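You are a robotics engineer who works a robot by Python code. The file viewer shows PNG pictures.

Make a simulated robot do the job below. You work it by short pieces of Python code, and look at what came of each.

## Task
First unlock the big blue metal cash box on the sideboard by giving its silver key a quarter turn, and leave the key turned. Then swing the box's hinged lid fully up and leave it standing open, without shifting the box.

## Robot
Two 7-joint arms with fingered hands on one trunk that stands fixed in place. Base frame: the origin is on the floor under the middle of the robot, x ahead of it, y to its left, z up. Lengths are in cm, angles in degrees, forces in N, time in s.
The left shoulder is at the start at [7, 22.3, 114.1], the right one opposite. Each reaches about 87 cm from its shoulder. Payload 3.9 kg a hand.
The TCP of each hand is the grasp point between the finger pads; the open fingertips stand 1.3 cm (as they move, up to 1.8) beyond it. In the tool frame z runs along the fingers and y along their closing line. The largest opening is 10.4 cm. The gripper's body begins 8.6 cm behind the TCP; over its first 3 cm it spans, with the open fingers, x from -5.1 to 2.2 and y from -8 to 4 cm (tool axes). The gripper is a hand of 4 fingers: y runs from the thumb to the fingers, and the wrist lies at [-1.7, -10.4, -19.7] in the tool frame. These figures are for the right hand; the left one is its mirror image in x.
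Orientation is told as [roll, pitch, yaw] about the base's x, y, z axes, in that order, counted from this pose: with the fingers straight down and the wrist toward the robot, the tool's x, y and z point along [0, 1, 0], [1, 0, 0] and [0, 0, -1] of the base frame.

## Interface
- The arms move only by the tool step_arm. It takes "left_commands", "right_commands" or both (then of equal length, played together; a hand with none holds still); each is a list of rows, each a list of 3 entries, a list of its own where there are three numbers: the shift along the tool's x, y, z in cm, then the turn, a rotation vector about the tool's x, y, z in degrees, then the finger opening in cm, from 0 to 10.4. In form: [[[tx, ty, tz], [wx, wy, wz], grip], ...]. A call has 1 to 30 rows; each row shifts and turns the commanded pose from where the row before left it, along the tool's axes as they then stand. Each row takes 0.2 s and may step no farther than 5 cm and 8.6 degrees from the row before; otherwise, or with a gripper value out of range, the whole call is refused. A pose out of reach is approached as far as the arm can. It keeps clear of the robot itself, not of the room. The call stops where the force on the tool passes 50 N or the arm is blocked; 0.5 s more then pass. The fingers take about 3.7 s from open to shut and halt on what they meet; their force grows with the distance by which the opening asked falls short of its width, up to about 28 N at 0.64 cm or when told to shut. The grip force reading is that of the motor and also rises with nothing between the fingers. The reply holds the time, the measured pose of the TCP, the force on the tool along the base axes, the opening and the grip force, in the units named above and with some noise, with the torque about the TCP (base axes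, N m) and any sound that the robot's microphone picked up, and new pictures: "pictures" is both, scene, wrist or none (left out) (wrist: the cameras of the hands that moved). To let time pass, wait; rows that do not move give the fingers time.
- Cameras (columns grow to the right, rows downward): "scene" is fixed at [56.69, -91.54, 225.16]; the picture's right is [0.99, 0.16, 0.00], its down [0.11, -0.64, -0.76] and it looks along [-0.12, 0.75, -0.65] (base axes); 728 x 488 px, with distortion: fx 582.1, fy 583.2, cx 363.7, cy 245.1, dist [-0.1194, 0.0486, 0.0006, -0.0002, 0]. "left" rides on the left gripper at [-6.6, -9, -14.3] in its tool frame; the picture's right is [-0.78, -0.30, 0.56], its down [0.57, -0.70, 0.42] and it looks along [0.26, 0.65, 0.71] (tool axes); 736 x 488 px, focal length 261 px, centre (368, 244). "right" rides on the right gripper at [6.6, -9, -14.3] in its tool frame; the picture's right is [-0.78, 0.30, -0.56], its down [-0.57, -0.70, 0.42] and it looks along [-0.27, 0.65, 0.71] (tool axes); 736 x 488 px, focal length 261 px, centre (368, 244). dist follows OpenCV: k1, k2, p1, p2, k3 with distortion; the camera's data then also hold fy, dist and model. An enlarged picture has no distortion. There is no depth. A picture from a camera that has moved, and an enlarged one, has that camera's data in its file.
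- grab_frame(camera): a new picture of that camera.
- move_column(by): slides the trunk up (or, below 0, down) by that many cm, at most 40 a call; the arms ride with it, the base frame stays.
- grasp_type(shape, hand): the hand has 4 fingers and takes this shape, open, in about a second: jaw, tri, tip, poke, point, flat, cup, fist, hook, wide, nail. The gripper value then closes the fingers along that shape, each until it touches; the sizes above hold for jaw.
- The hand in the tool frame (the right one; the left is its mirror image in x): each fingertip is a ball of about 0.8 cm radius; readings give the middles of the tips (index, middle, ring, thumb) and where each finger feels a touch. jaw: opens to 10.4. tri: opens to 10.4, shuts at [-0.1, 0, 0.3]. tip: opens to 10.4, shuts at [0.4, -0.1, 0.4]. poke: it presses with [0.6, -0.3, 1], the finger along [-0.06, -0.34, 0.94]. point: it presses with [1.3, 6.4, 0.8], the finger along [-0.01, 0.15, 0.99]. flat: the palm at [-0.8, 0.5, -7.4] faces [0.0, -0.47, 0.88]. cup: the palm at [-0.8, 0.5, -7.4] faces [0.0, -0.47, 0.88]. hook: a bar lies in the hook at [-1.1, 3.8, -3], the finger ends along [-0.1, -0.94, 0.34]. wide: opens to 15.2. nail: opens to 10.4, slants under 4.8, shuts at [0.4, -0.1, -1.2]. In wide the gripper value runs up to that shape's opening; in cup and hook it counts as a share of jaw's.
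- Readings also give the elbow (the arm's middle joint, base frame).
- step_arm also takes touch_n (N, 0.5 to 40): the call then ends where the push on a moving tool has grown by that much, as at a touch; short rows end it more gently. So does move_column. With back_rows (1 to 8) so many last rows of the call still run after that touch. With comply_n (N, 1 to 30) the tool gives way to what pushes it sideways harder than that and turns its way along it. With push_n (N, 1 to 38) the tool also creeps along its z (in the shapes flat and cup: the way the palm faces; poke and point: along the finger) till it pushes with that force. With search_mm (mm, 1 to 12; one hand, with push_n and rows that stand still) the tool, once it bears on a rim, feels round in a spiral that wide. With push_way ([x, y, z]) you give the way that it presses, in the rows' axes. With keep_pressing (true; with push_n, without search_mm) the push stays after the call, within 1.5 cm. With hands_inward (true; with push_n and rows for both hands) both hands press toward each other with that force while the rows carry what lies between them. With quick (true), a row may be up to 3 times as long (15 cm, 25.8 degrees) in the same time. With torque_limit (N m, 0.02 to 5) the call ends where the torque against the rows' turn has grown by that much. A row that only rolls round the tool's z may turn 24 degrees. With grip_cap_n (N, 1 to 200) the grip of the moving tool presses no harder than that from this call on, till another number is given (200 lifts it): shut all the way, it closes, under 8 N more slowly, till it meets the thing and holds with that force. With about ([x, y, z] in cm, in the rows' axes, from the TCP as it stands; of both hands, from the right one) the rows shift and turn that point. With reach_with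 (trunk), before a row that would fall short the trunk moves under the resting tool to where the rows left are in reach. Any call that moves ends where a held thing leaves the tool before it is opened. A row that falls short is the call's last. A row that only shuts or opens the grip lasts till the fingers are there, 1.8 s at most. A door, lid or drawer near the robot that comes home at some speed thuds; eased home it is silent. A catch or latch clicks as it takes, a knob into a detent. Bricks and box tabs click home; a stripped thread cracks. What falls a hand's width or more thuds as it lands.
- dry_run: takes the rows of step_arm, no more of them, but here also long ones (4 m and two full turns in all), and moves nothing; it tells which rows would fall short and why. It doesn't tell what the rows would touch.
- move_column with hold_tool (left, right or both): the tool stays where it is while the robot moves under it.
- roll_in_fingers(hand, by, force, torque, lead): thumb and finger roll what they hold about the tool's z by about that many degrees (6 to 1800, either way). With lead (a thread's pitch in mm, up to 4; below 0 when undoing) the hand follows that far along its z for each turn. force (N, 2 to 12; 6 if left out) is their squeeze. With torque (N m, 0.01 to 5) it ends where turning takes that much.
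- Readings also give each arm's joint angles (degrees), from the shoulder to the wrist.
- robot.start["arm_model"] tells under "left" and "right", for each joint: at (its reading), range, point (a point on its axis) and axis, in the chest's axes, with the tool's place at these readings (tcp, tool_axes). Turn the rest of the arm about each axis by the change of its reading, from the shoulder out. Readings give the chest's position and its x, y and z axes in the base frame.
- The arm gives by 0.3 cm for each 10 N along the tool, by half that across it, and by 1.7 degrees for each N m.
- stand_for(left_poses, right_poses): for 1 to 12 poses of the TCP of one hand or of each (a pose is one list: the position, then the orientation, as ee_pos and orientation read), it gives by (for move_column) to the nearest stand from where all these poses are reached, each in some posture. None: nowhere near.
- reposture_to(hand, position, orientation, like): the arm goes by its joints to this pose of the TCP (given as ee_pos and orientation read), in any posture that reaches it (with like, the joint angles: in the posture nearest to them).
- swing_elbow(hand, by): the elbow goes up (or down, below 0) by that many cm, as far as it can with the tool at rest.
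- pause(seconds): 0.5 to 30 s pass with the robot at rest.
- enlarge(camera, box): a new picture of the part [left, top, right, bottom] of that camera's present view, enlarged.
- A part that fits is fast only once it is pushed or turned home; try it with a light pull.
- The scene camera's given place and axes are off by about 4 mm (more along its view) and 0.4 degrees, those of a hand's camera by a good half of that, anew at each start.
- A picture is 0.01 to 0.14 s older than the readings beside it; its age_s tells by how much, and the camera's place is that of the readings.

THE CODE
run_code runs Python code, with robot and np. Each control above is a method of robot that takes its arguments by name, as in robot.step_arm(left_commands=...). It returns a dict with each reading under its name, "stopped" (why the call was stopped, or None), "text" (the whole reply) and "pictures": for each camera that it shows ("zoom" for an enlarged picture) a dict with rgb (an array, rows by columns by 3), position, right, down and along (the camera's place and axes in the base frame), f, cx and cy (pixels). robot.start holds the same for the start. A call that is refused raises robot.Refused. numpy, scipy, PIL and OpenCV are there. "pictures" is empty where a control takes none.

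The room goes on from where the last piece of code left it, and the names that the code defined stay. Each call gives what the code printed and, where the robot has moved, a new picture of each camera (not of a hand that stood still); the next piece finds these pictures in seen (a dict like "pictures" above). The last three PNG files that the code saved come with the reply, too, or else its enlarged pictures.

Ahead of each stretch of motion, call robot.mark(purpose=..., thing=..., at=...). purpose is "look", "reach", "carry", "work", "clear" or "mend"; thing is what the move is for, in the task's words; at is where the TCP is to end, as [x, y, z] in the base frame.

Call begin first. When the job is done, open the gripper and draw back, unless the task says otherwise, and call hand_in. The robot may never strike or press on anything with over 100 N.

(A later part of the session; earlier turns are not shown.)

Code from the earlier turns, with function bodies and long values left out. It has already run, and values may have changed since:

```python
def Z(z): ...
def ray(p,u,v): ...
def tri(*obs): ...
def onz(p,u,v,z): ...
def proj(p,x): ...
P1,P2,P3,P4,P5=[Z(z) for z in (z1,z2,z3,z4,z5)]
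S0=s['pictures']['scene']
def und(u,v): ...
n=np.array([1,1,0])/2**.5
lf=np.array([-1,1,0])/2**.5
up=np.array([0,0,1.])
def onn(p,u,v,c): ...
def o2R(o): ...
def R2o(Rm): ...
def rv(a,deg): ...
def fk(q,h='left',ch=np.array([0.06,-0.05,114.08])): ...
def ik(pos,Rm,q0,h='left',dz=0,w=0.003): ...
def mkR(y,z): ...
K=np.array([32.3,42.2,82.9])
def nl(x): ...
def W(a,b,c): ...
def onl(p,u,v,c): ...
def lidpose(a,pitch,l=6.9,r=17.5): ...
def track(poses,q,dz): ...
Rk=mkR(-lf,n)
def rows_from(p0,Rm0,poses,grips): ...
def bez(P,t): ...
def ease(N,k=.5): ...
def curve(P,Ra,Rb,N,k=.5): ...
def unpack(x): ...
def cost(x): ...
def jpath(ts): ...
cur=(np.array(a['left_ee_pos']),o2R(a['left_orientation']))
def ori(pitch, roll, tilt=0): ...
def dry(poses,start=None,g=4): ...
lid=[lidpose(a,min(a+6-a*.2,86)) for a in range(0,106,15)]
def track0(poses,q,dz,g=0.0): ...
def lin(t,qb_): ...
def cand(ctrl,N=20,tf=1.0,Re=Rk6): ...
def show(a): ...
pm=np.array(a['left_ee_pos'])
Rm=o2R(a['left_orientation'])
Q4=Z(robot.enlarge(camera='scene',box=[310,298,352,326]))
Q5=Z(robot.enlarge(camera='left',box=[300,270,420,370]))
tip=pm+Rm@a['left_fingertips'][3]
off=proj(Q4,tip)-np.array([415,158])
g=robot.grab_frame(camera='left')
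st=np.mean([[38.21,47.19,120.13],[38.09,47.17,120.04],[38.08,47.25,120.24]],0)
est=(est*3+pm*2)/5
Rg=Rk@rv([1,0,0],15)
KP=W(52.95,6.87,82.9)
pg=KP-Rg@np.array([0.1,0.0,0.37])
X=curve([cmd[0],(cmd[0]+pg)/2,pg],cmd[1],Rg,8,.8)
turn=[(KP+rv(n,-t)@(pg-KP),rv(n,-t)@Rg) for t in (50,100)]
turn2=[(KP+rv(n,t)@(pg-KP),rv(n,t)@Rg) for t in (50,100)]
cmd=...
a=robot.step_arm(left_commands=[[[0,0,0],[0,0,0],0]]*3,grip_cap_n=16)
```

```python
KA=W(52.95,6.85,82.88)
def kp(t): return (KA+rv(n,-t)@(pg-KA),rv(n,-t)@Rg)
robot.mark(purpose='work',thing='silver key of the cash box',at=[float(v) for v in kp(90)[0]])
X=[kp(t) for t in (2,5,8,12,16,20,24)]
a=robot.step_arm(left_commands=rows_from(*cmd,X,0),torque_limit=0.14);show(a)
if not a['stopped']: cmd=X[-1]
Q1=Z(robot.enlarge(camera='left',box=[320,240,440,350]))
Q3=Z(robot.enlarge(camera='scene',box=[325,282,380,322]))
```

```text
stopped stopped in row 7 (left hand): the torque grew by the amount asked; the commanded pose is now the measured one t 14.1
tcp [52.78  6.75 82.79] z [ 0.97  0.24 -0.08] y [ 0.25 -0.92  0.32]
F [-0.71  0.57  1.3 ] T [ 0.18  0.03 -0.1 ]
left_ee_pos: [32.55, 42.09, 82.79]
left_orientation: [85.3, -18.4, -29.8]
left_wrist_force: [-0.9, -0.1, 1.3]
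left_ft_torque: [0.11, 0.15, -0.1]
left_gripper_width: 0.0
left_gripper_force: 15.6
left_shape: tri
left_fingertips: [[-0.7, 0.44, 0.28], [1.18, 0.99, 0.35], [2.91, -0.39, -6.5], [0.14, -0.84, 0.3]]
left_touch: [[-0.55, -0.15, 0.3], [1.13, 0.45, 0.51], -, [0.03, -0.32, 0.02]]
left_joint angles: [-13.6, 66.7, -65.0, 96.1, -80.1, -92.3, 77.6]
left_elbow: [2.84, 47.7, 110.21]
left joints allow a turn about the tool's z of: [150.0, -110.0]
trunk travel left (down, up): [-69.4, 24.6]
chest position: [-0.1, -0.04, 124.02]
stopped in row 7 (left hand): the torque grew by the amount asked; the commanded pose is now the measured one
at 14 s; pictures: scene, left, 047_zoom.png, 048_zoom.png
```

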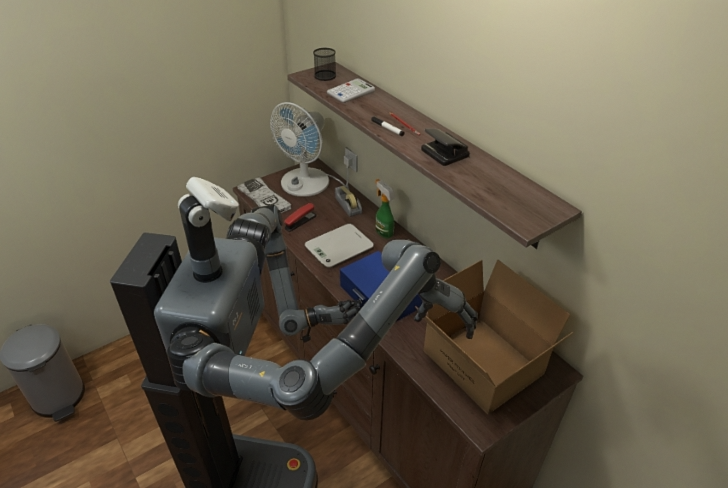

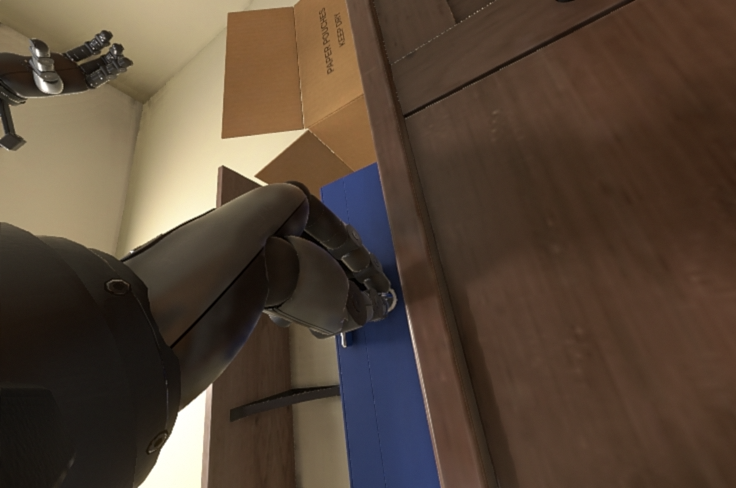

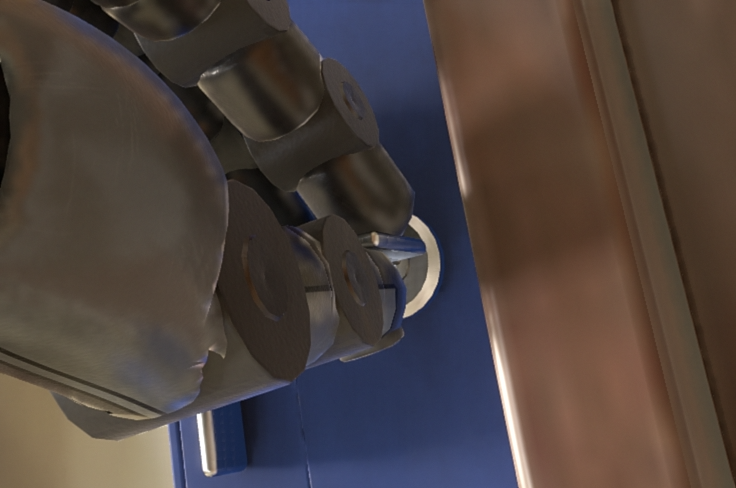

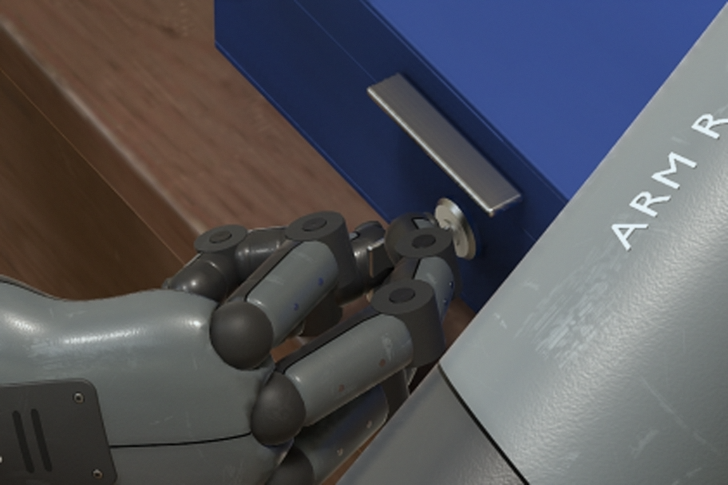

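```python
o3=off*Q3['f']/Q4['f']
pm2=W(52.69,6.85,82.86)
for nm,uv in [('dist',(431,271)),('mid',(416,343))]:
    x=onz(Q3,*(np.array(uv)+o3),82.86+1.04+.85);print('shut',nm,nl(x),Rg.T@(x-pm2))
for nm,uv in [('dist',(559,268)),('mid',(501,357))]:
    x=onz(Q4,*(np.array(uv)+off),84.42+.85);print('open3',nm,Rm.T@(x-pm))
for tau in (0,-10,-15,-20,-25):
    Re=rv(n,90)@Rk@rv([1,0,0],tau)
    for dzz in (10,):
        o=track0([(K,rv(n,t)@Rk@rv([1,0,0],15+(tau-15)*min(1,(t+20)/90))) for t in range(-20,111,10)],np.array(a['left_joint angles']),dzz)
        print(tau,[(x[0].round(0),round(x[1],2),x[2].round(0)) for x in o[-3::2]])
```

```text
shut dist [52.59  4.52 84.75] [ 1.89  2.22 -0.7 ]
shut mid [50.7   2.57 84.75] [ 1.89  3.62 -3.03]
open3 dist [ 1.99  3.62 -0.59]
open3 mid [ 1.99  4.76 -3.21]
0 [(array([ -2.,  79., -75., 124., -27., -82., -40.]), np.float64(0.0), array([  7.,  50., 116.])), (array([  3.,  73., -77., 121., -17., -95., -59.]), np.float64(0.0), array([  9.,  49., 113.]))]
-10 [(array([  2.,  87., -76., 130., -16., -74., -41.]), np.float64(0.0), array([  8.,  51., 120.])), (array([  8.,  78., -78., 128.,  -3., -91., -60.]), np.float64(0.0), array([ 10.,  50., 116.]))]
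-15 [(array([  4.,  91., -76., 133., -10., -69., -42.]), np.float64(0.0), array([  9.,  51., 122.])), (array([ 11.,  81., -78., 130.,   4., -89., -60.]), np.float64(0.0), array([ 11.,  50., 117.]))]
-20 [(array([  6.,  94., -76., 135.,  -4., -64., -44.]), np.float64(0.0), array([  9.,  51., 123.])), (array([ 14.,  83., -78., 132.,  11., -87., -61.]), np.float64(0.0), array([ 12.,  50., 118.]))]
-25 [(array([  8.,  97., -76., 136.,   3., -59., -47.]), np.float64(0.0), array([  9.,  51., 125.])), (array([ 17.,  85., -77., 134.,  19., -84., -63.]), np.float64(0.0), array([ 12.,  51., 120.]))]
at 14 s; pictures: none, as the robot has not moved
```

```python
Rc=o2R(a['left_orientation']);pin=np.array([0.09,0.03,0.33])
KA=W(53.03,6.85,82.88)
cmd=(KA-Rc@pin,Rc);print(nl(cmd[0]))
def kq(t):
    tau=15+(-21-15)*np.clip((t+19)/100,0,1);Rr=rv(n,t)@Rk@rv([1,0,0],tau);return (KA-Rr@pin,Rr)
print(dry([kq(t) for t in (0,20,40,60,80,100,110)],cmd))
robot.mark(purpose='work',thing='silver key of the cash box',at=[float(v) for v in kq(90)[0]])
X=[kq(t) for t in (-15,-9,-3,3,9,15,20,24)]
a=robot.step_arm(left_commands=rows_from(*cmd,X,0),torque_limit=0.38);show(a)
if not a['stopped']: cmd=X[-1]
Q1=Z(robot.enlarge(camera='left',box=[320,240,440,350]))
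Q3=Z(robot.enlarge(camera='scene',box=[325,282,380,322]))
```

```text
[52.7   6.77 82.81]
every row is in reach
stopped None t 16.2
tcp [52.47  7.01 82.92] z [ 1.   -0.01 -0.01] y [-0.01 -0.92 -0.4 ]
F [0.21 5.02 4.8 ] T [ 0.01 -0.01  0.03]
left_ee_pos: [32.15, 42.06, 82.92]
left_orientation: [89.7, 23.8, -45.8]
left_wrist_force: [-3.4, 3.7, 4.8]
left_ft_torque: [0.01, 0.0, 0.03]
left_gripper_width: 0.0
left_gripper_force: 16.3
left_shape: tri
left_fingertips: [[-0.64, 0.72, 0.36], [1.01, 0.53, 0.23], [2.91, -0.39, -6.5], [-0.04, -0.7, 0.32]]
left_touch: [[-0.77, 0.23, 0.4], [0.98, -0.14, 0.2], -, [-0.04, -0.19, 0.3]]
left_joint angles: [-12.4, 83.3, -69.4, 107.8, -76.8, -70.7, 44.8]
left_elbow: [4.55, 50.43, 118.14]
left joints allow a turn about the tool's z of: [120.0, -140.0]
trunk travel left (down, up): [-69.4, 24.6]
chest position: [-0.01, -0.06, 124.1]
at 16 s; pictures: scene, left, 052_zoom.png, 053_zoom.png
```

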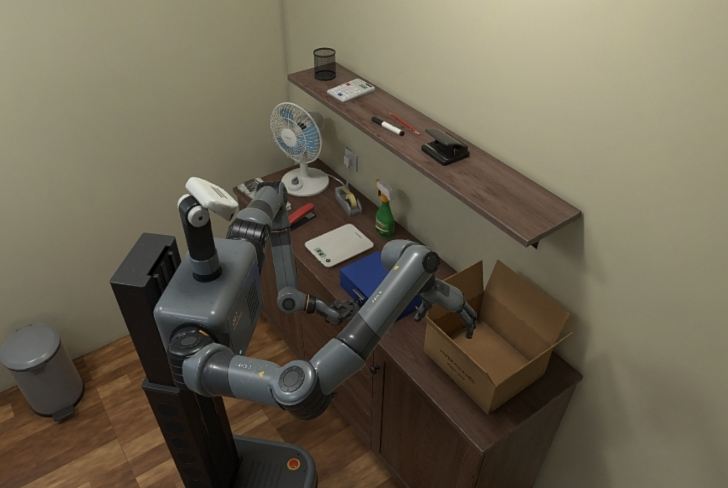

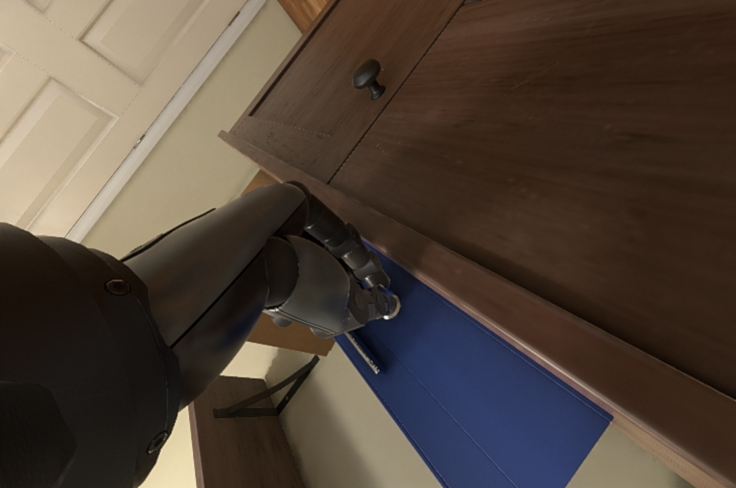

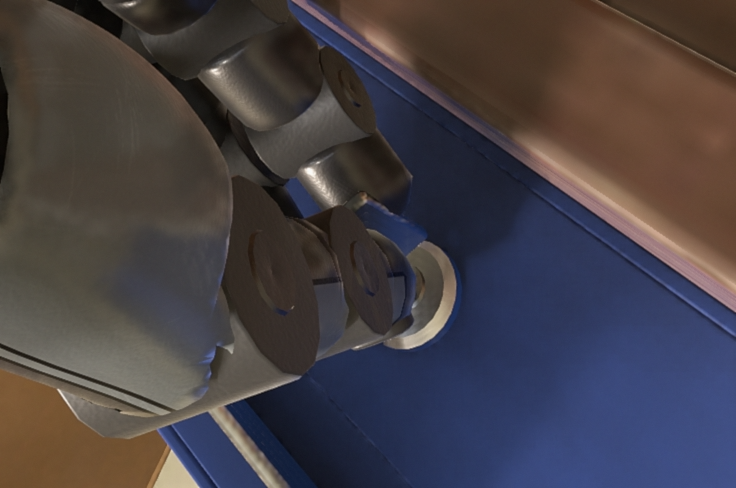

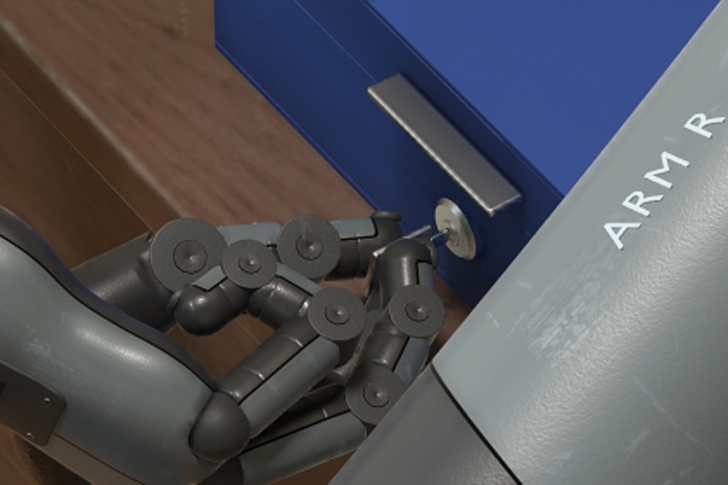

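```python
KA=W(53.03,6.97,82.96);pin=np.array([0.09,0.05,0.33])
X=[kq(t) for t in (28,34,40,46,52,58,64,70,76,82,87,91,95,98,101,103)]
a=robot.step_arm(left_commands=rows_from(*cmd,X,0),torque_limit=0.17);show(a)
if not a['stopped']: cmd=X[-1]
Q1=Z(robot.enlarge(camera='left',box=[320,240,440,350]))
Q3=Z(robot.enlarge(camera='scene',box=[325,282,380,322]))
```

```text
stopped None t 19.8
tcp [52.62  6.84 83.21] z [ 0.93  0.08 -0.35] y [-0.36  0.2  -0.91]
F [1.7  0.99 3.6 ] T [-0.08 -0.1  -0.05]
left_ee_pos: [32.37, 42.04, 83.21]
left_orientation: [-31.8, 65.6, -164.3]
left_wrist_force: [0.5, 1.9, 3.6]
left_ft_torque: [0.01, -0.13, -0.05]
left_gripper_width: 0.0
left_gripper_force: 15.9
left_shape: tri
left_fingertips: [[-0.88, 1.06, 0.41], [1.03, 0.61, 0.27], [2.91, -0.39, -6.5], [0.01, -0.52, 0.24]]
left_touch: [[-0.86, 0.52, 0.21], [1.0, 0.07, 0.1], -, [0.11, -0.04, 0.5]]
left_joint angles: [8.7, 87.5, -73.4, 134.8, 8.4, -78.6, -57.5]
left_elbow: [10.04, 50.93, 120.12]
left joints allow a turn about the tool's z of: [100.0, -250.0]
trunk travel left (down, up): [-69.4, 24.6]
chest position: [-0.0, -0.02, 124.1]
at 20 s; pictures: scene, left, 056_zoom.png, 057_zoom.png
```

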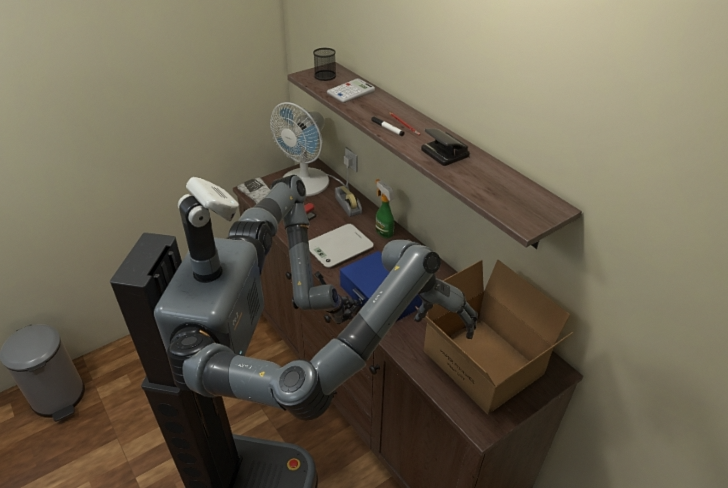

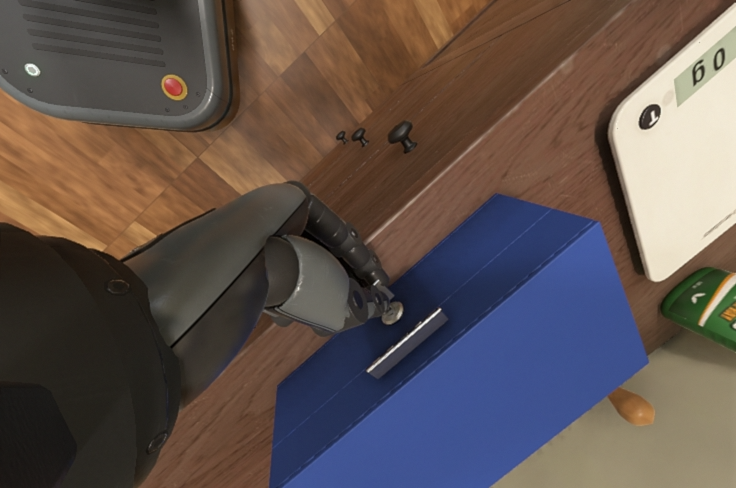

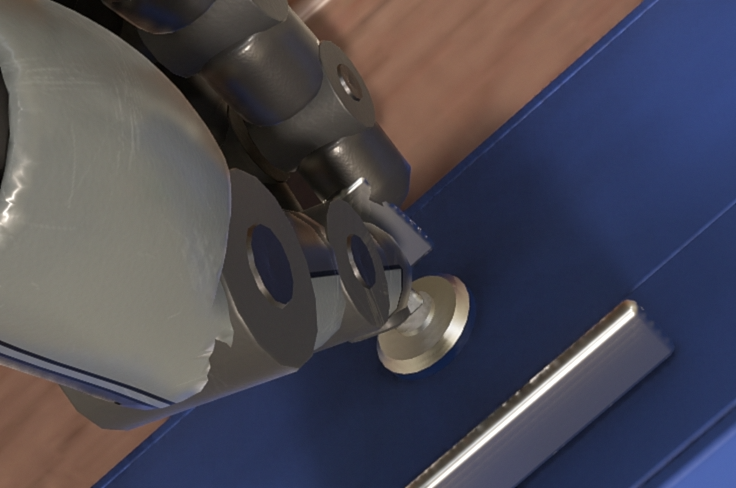

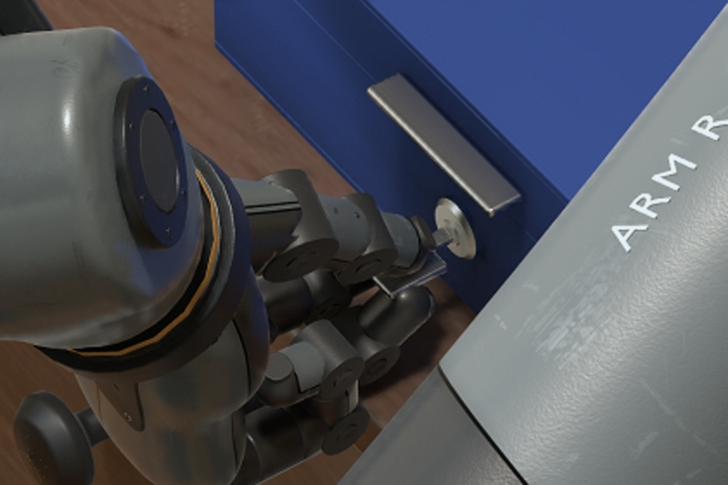

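```python
Rc=o2R(a['left_orientation']);pm=np.array(a['left_ee_pos'])
for t in a['left_fingertips']: print(nl(pm+Rc@t))
# scene (its own offsets): axis at lf 7.37, z 82.89, outer end n 51.29
print('scene right corners',nl(onn(Q3,392,295,51.29))-[0,7.37,82.89],nl(onn(Q3,446,267,53.14))-[0,7.37,82.89])
lc_=nl(onn(Q1,421,322,55.1));print('lock',lc_,'lip L',nl(onn(Q1,633,302,54.25)))
print('hand left corners',nl(onn(Q1,364,180,52.23)),nl(onn(Q1,431,245,54.12)))
Q2=Z(robot.enlarge(camera='left',box=[368,278,413,328]))
Q4=Z(robot.enlarge(camera='scene',box=[347,295,367,310]))
```

```text
[52.61  7.94 82.29]
[52.65  5.98 82.34]
[46.7   3.39 85.21]
[53.03  6.74 83.6 ]
scene right corners [51.29 -1.02  0.05] [53.14 -0.99  0.02]
lock [55.1   7.07 82.84] lip L [54.25 10.02 86.34]
hand left corners [52.23  8.12 82.87] [54.12  8.1  82.73]
at 20 s; pictures: 059_zoom.png, 060_zoom.png
```

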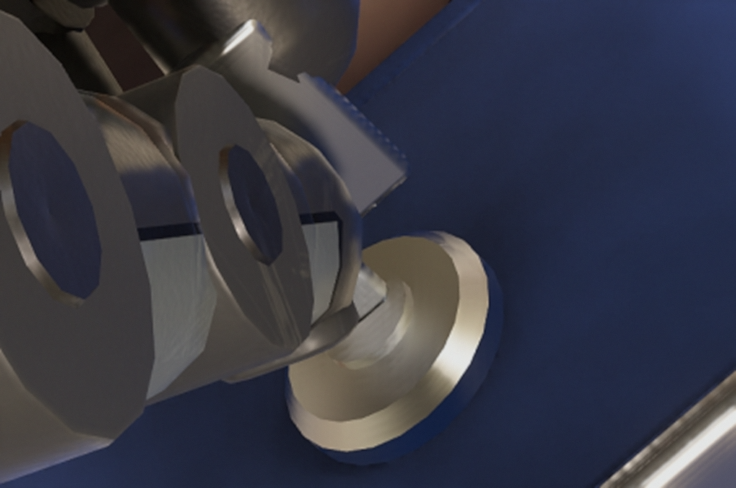

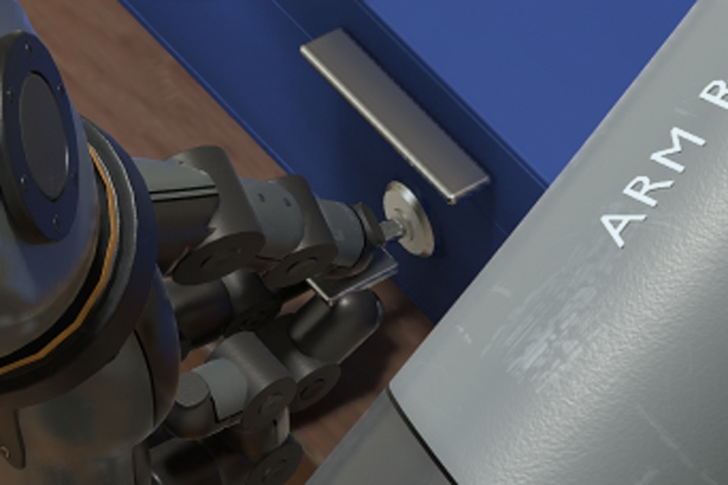

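```python
Q4=Z(robot.enlarge(camera='scene',box=[353.5,300,360.5,305.5]))
print(proj(Q4,W(51.29,7.37-1.06,82.99)),proj(Q4,W(51.29,7.37,82.99)),proj(Q4,W(53.14,7.37-1.06,82.99)),proj(Q4,W(53.14,7.37,82.99)))
```

```text
[332.02 286.73] [305.06 258.79] [399.3  251.84] [372.23 224.13]
at 20 s; pictures: 061_zoom.png
```

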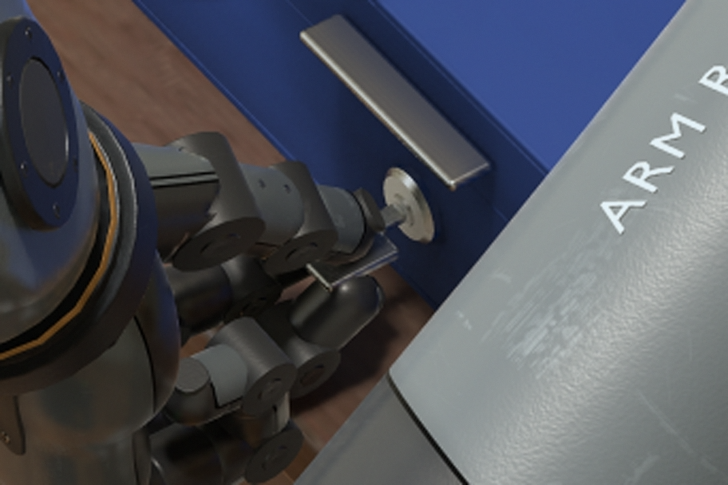

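```python
def HR(t,tau): return rv(n,t)@Rk@rv([1,0,0],tau)
c0=nl(cmd[0]);print(c0)
X=[(W(c0[0],c0[1],c0[2]+.04),HR(102,-21)),(W(c0[0],c0[1],c0[2]+.09),HR(99,-21)),(W(c0[0]-.1,c0[1],c0[2]+.12),HR(96,-21)),
   (W(c0[0]-.7,c0[1],c0[2]+.13),HR(94,-21)),(W(c0[0]-1.5,c0[1],c0[2]+.18),HR(92,-21)),(W(c0[0]-2.2,c0[1],c0[2]+.5),HR(88,-21))]
G=[.9]*6
ct=[X[-1][0],W(49.3,6.9,85.5),W(49.8,5.3,86.6),W(51.6,5.1,86.55)]
for t in ease(24,.25):
    X.append((bez(ct,t),HR(88-178*t,-21+19*t)));G.append(1.5)
rows=rows_from(*cmd,X,G);print(max(np.linalg.norm(x[1]) for x in rows))
Hh=W(72.2,5.1,85.3)
def lp(a_,pitch,p0_=W(54.1,5.1,86.4)): return Hh+rv(lf,a_)@(p0_-Hh),rv(lf,pitch)@mkR(up,n)
d1=dry(X,cmd);d2=dry(X[2::3]+[lp(t,min(t-2,86)) for t in range(0,111,10)],cmd);print(d1,d2,sep='\n')
if d1.startswith('every') and d2.startswith('every'):
    robot.mark(purpose='clear',thing='silver key of the cash box',at=[float(v) for v in X[5][0]])
    a=robot.step_arm(left_commands=rows[:6]);show(a)
    if not a['stopped']:
        cmd=X[5]
        robot.mark(purpose='reach',thing="cash box's hinged lid",at=[float(v) for v in W(54.1,5.1,86.4)])
        a=robot.step_arm(left_commands=rows[6:]);show(a);cmd=X[-1]
    Q1=Z(robot.enlarge(camera='left',box=[320,240,460,370]))
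    Q3=Z(robot.enlarge(camera='scene',box=[325,282,380,322]))
```

```text
[52.74  7.02 83.14]
8.384590709460442
every row is in reach
every row is in reach
stopped None t 21.3
tcp [50.44  7.17 83.57] z [ 0.93 -0.01 -0.36] y [-0.36 -0.04 -0.93]
F [ 1.56 -0.14  0.2 ] T [ 0.    0.   -0.01]
left_ee_pos: [30.6, 40.74, 83.57]
left_orientation: [6.1, 68.8, -129.1]
left_wrist_force: [1.2, 1.0, 0.2]
left_ft_torque: [0.0, 0.0, -0.01]
left_gripper_width: 0.91
left_gripper_force: 0.1
left_shape: tri
left_fingertips: [[-0.79, 1.3, 0.44], [1.06, 1.2, 0.43], [3.03, -0.62, -5.63], [-0.05, -1.25, 0.27]]
left_joint angles: [0.6, 95.8, -73.0, 138.4, -7.1, -64.1, -41.3]
left_elbow: [8.04, 51.54, 124.36]
left joints allow a turn about the tool's z of: [70.0, -230.0]
trunk travel left (down, up): [-69.4, 24.6]
chest position: [-0.04, 0.01, 124.09]
stopped None t 26.6
tcp [51.55  5.01 86.58] z [ 1.   -0.    0.03] y [-0.03  0.01  1.  ]
F [ 0.07 -0.64  0.5 ] T [-0.01  0.01  0.  ]
left_ee_pos: [32.91, 39.99, 86.58]
left_orientation: [-166.4, -88.1, -148.7]
left_wrist_force: [0.5, -0.4, 0.5]
left_ft_torque: [-0.01, 0.0, 0.0]
left_gripper_width: 1.46
left_gripper_force: 0.1
left_shape: tri
left_fingertips: [[-0.8, 1.57, 0.4], [1.1, 1.48, 0.38], [3.01, -0.7, -5.4], [0.03, -1.65, 0.27]]
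left_joint angles: [-23.1, 36.1, -33.2, 75.9, -107.7, -106.2, 145.0]
left_elbow: [-2.58, 37.49, 101.18]
left joints allow a turn about the tool's z of: [300.0, -30.0]
trunk travel left (down, up): [-69.4, 24.6]
chest position: [-0.0, 0.0, 124.07]
at 27 s; pictures: scene, left, 066_zoom.png, 067_zoom.png
```

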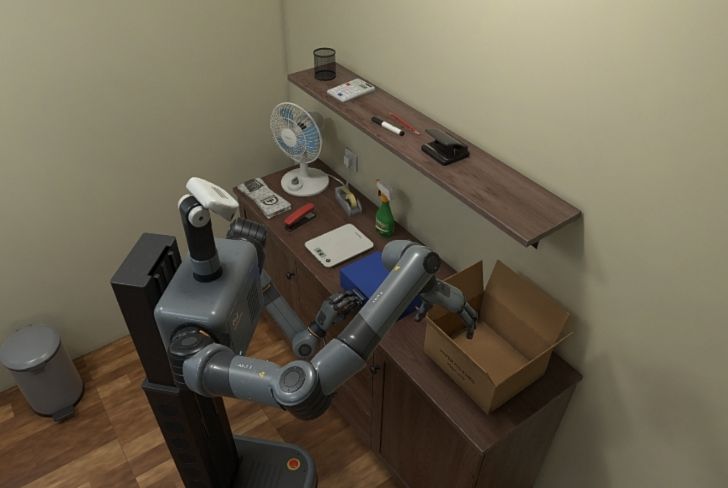

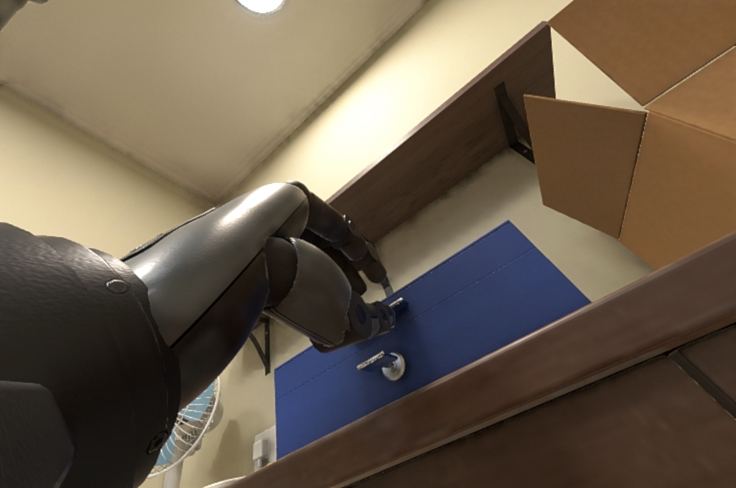

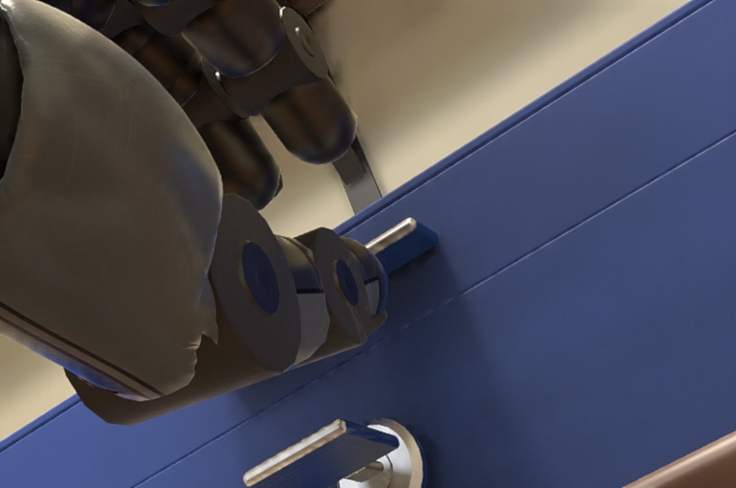

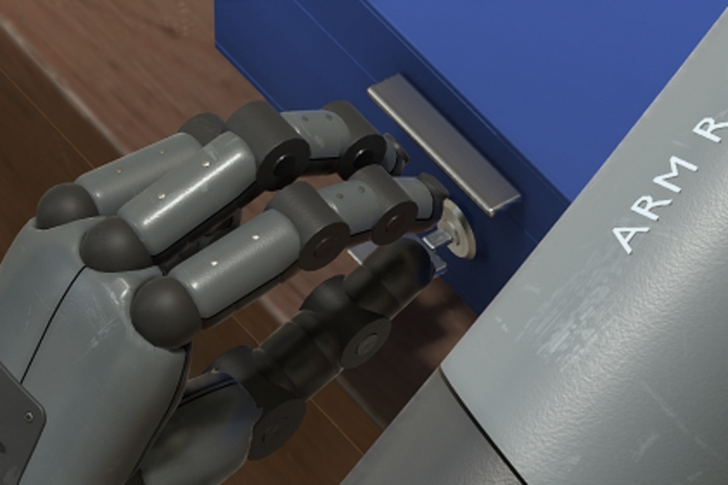

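```python
L3=seen['left']
print('lip R',tri((P2,380,122),(Q1,413,218))[1],nl(tri((P2,380,122),(Q1,413,218))[0]),nl(onn(Q1,417,228,54.26)),nl(onn(Q1,438,243,55.3)))
k1,k2=nl(onn(Q1,245,481,52.23)),nl(onn(Q1,344,424,52.23));print('key',k1,k2,90+np.degrees(np.arctan2(k1[2]-k2[2],k1[1]-k2[1])))
print('seam',nl(onn(Q1,460,293,55.33)),nl(onn(Q1,735,131,55.33)))
print('FR top',nl(tri((P1,435,76),(L3,509,220))[0]),'FL top',nl(tri((P1,370,443),(L3,275,371))[0]))
x,e=tri((L3,548,24),(S0,*und(528,246)));print('shelf lower front corner',nl(x),e)
print('shelf edge',nl(onz(L3,332,200,x[2])))
print('bracket',nl(onz(L3,347,217,x[2])),nl(onn(L3,388,292,94)))
```

```text
lip R [0.03, 0.03] [54.25  3.95 86.79] [54.26  3.93 86.56] [55.3   3.99 86.6 ]
key [52.23  7.87 83.1 ] [52.23  5.76 83.11] 89.79096586983331
seam [55.33  4.   85.45] [55.33 -1.99 85.44]
FR top [55.43 -5.46 88.23] FL top [55.47 19.18 88.12]
shelf lower front corner [ 72.97 -39.35 130.79] [0.13, 0.13]
shelf edge [ 72.68  16.58 130.79]
bracket [ 79.8   17.46 130.79] [ 94.    19.86 113.16]
at 27 s; pictures: none, as the robot has not moved
```

```python
Rl=cmd[1]
X=[(W(x_,5.12,z_),Rl) for x_,z_ in [(51.9,86.52),(52.5,86.48),(53.1,86.45),(53.6,86.44),(53.95,86.44),(54.15,86.44)]]
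a=robot.step_arm(left_commands=rows_from(*cmd,X,1.0));show(a);cmd=X[-1]
Q1=Z(robot.enlarge(camera='left',box=[320,240,460,370]))
Q3=Z(robot.enlarge(camera='scene',box=[325,282,380,322]))
```

```text
stopped None t 28.1
tcp [53.87  5.09 86.35] z [ 1.   -0.01  0.03] y [-0.03  0.01  1.  ]
F [-2.83 -0.57  0.5 ] T [-0.05  0.06 -0.02]
left_ee_pos: [34.49, 41.69, 86.35]
left_orientation: [-169.5, -88.3, -145.8]
left_wrist_force: [-1.6, -2.4, 0.5]
left_ft_torque: [-0.08, 0.01, -0.02]
left_gripper_width: 0.91
left_gripper_force: 0.1
left_shape: tri
left_fingertips: [[-0.8, 1.3, 0.41], [1.12, 1.22, 0.43], [3.01, -0.7, -5.4], [0.0, -1.26, 0.34]]
left_touch: [-, -, -, [-0.4, -1.69, 1.32]]
left_joint angles: [-22.3, 34.4, -28.5, 73.3, -109.6, -102.2, 147.4]
left_elbow: [-1.79, 36.98, 100.6]
left joints allow a turn about the tool's z of: [300.0, -30.0]
trunk travel left (down, up): [-69.4, 24.6]
chest position: [-0.05, -0.04, 124.1]
at 28 s; pictures: scene, left, 070_zoom.png, 071_zoom.png
```

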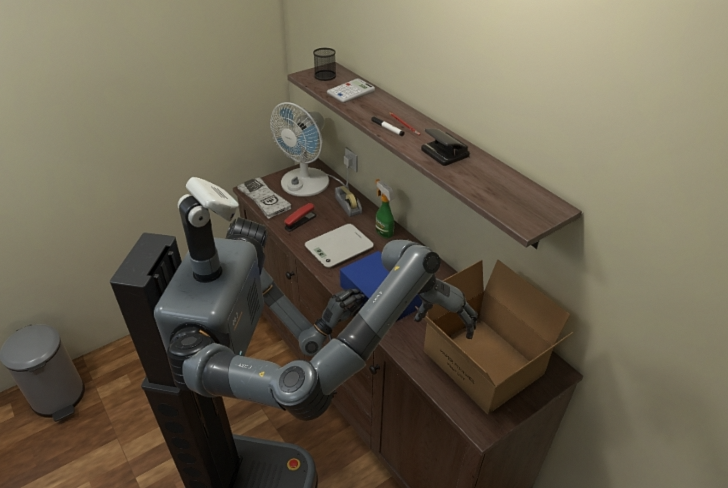

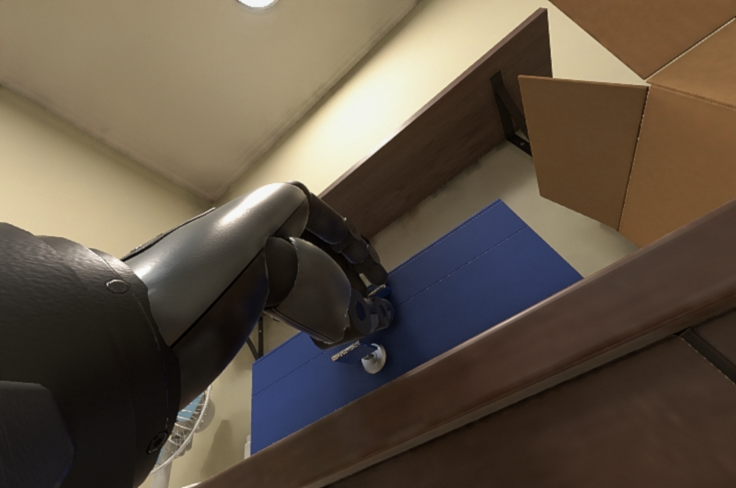

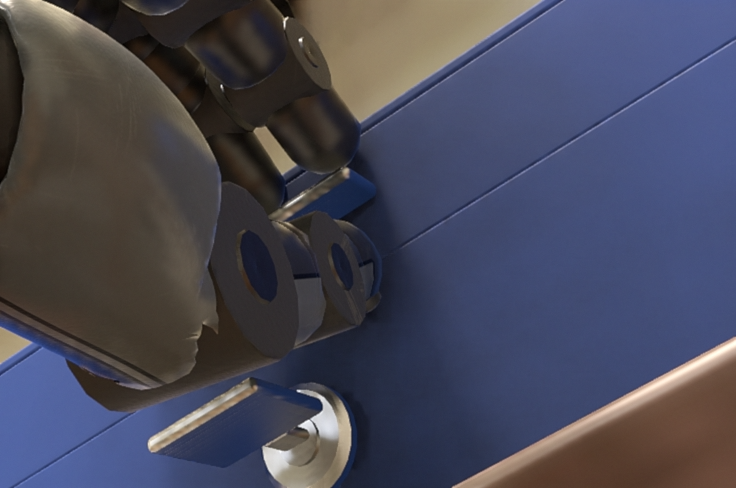

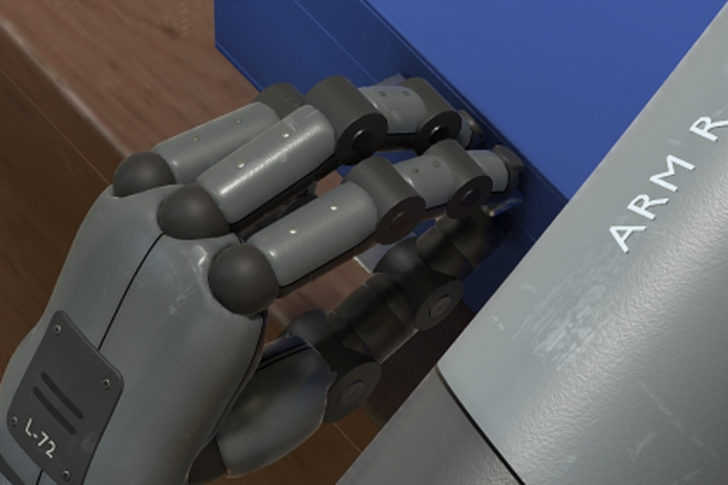

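```python
a=robot.step_arm(left_commands=[[[0,0,0],[0,0,0],0]]*3,grip_cap_n=10);show(a)
Q1=Z(robot.enlarge(camera='left',box=[340,255,420,335]))
```

```text
stopped None t 29.7
tcp [54.11  5.06 86.5 ] z [ 1.   -0.    0.04] y [-0.04  0.01  1.  ]
F [-0.92 -0.49  2.4 ] T [ 0.01 -0.05 -0.07]
left_ee_pos: [34.69, 41.84, 86.5]
left_orientation: [-169.3, -87.9, -145.8]
left_wrist_force: [-0.3, -1.0, 2.4]
left_mean force: [-1.03, -1.79, 1.33]
left_ft_torque: [0.04, -0.03, -0.07]
left_gripper_width: 0.19
left_gripper_force: 10.0
left_shape: tri
left_fingertips: [[-0.67, 0.75, 0.44], [1.07, 0.91, 0.3], [2.92, -0.69, -6.05], [0.01, -0.61, 0.26]]
left_touch: [[-0.96, 0.47, 0.65], [1.11, 0.3, 0.31], -, [0.0, 0.03, 0.23]]
left_joint angles: [-22.2, 34.4, -28.5, 73.3, -109.6, -102.2, 147.4]
left_elbow: [-1.91, 37.08, 100.67]
left joints allow a turn about the tool's z of: [300.0, -30.0]
trunk travel left (down, up): [-69.4, 24.6]
chest position: [-0.03, -0.04, 124.11]
at 30 s; pictures: scene, left, 074_zoom.png
```

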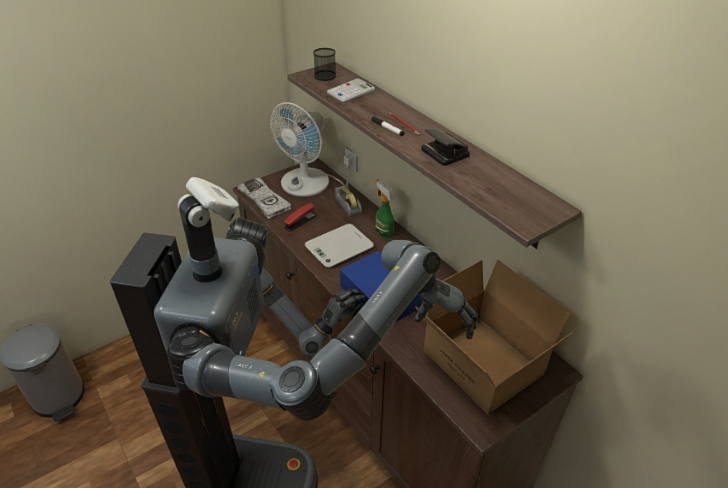

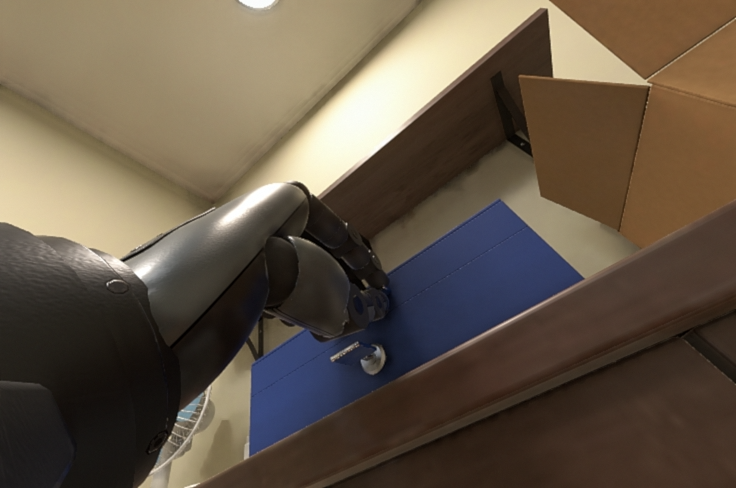

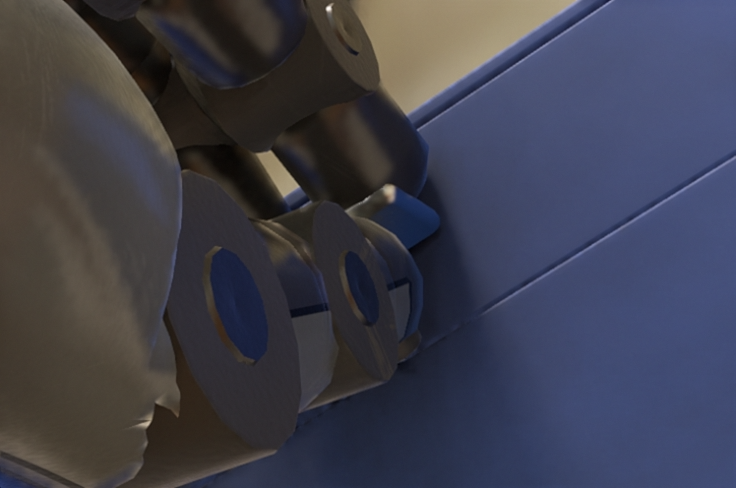

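```python
Hh=W(72.1,5.12,85.3);pl0=W(54.13,5.12,86.47)
def lp(a_,pitch=None):
    Rr=rv(lf,a_ if pitch is None else pitch)@Rl;pn=np.array([0,.15,.28])
    return Hh+rv(lf,a_)@(pl0+Rl@pn-Hh)-Rr@pn,Rr
robot.mark(purpose='work',thing="cash box's hinged lid",at=[float(v) for v in lp(105)[0]])
X=[lp(t) for t in (1,2.5,4,5.6,7.2,8.8,10.4,12,13.5,15)]
a=robot.step_arm(left_commands=rows_from(*cmd,X,0),touch_n=9);show(a)
if not a['stopped']: cmd=X[-1]
Q3=Z(robot.enlarge(camera='scene',box=[320,255,410,325]))
```

```text
stopped None t 32.1
tcp [54.92  5.15 91.04] z [ 0.97 -0.   -0.23] y [0.23 0.   0.97]
F [-0.42 -1.56 -1.4 ] T [ 0.04 -0.   -0.02]
left_ee_pos: [35.19, 42.48, 91.04]
left_orientation: [-0.9, -76.6, 45.8]
left_wrist_force: [0.8, -1.4, -1.4]
left_ft_torque: [0.03, 0.03, -0.02]
left_gripper_width: 0.2
left_gripper_force: 9.7
left_shape: tri
left_fingertips: [[-0.69, 0.67, 0.36], [1.12, 0.79, 0.3], [2.99, -0.51, -6.37], [0.04, -0.68, 0.21]]
left_touch: [[-0.77, 0.28, 0.6], [1.03, 0.19, 0.31], -, [-0.03, -0.15, 0.33]]
left_joint angles: [-33.6, 43.2, -25.1, 99.1, -97.9, -87.8, 135.7]
left_elbow: [-6.77, 40.07, 105.44]
left joints allow a turn about the tool's z of: [200.0, -60.0]
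trunk travel left (down, up): [-69.4, 24.6]
chest position: [-0.0, 0.0, 124.1]
at 32 s; pictures: scene, left, 077_zoom.png
```

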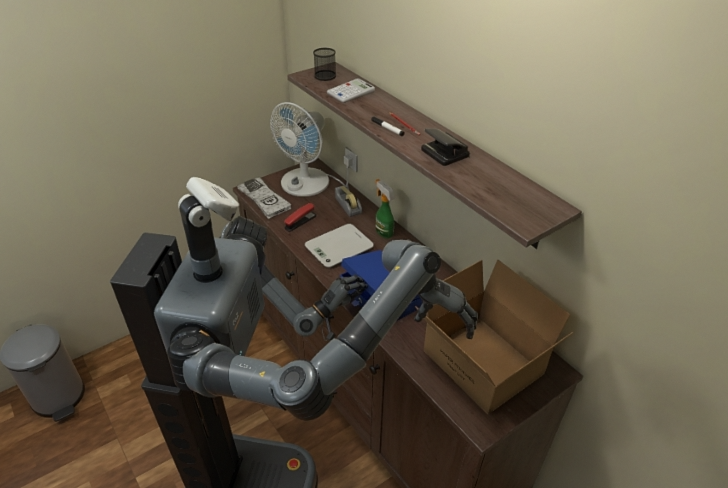

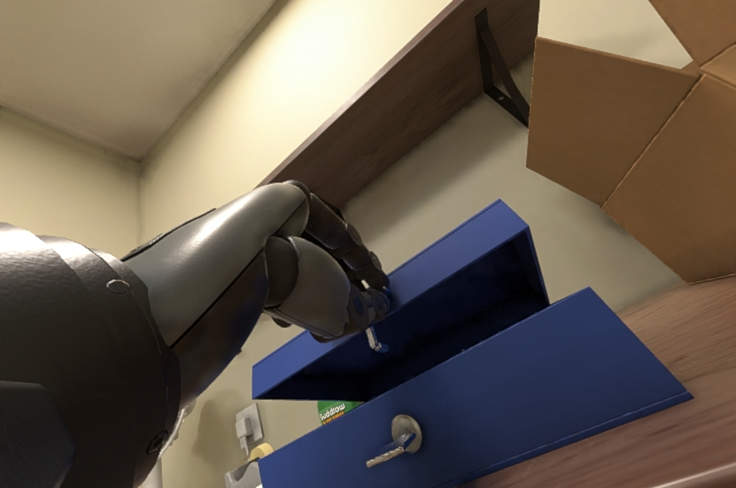

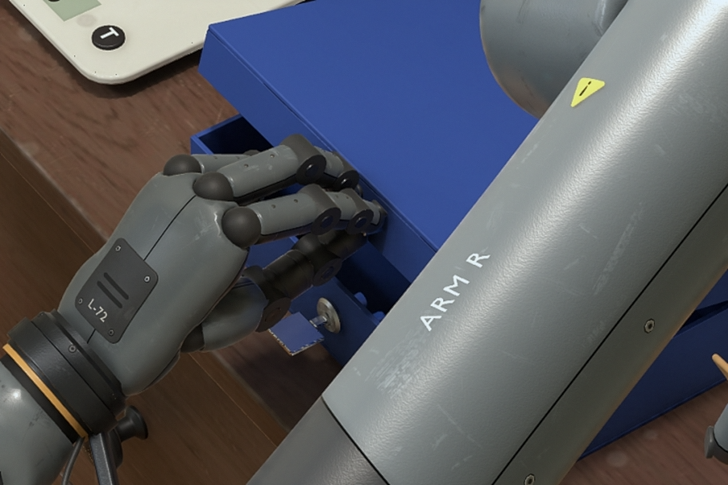

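```python
def pit(t): return t-max(0,t-55)*0.25
X=[lp(t,pit(t)) for t in (17,20,24,28,32,36,40,44,48,52,55,57)]
d=dry(X+[lp(t,pit(t)) for t in range(62,116,5)],cmd,0);print(d)
if d.startswith('every'):
    a=robot.step_arm(left_commands=rows_from(*cmd,X,0));show(a)
    if not a['stopped']: cmd=X[-1]
    print('cmd',nl(cmd[0]),'F tool',cmd[1].T@a['left_wrist_force'])
    Q3=Z(robot.enlarge(camera='scene',box=[310,230,440,330]))
```

```text
every row is in reach
stopped None t 34.9
tcp [ 63.29   5.15 101.06] z [ 0.58 -0.   -0.82] y [0.82 0.   0.58]
F [-1.7   0.57  0.6 ] T [-0.04  0.03 -0.04]
left_ee_pos: [41.11, 48.4, 101.06]
left_orientation: [-0.3, -35.3, 45.1]
left_wrist_force: [-1.6, -0.8, 0.6]
left_ft_torque: [-0.05, -0.01, -0.04]
left_gripper_width: 0.12
left_gripper_force: 10.0
left_shape: tri
left_fingertips: [[-0.69, 0.67, 0.36], [1.12, 0.79, 0.3], [3.05, -0.35, -6.34], [0.04, -0.68, 0.21]]
left_touch: [[-0.68, 0.23, 0.39], [1.1, 0.22, 0.23], -, [-0.14, -0.42, 0.63]]
left_joint angles: [-43.2, 58.3, 4.7, 135.8, -27.0, -66.5, 94.0]
left_elbow: [-7.31, 45.52, 113.23]
left joints allow a turn about the tool's z of: [50.0, -360.0]
trunk travel left (down, up): [-69.4, 24.6]
chest position: [-0.05, 0.02, 124.11]
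cmd [ 63.29   5.12 101.01] F tool [ 0.57 -1.03 -1.47]
at 35 s; pictures: scene, left, 081_zoom.png
```

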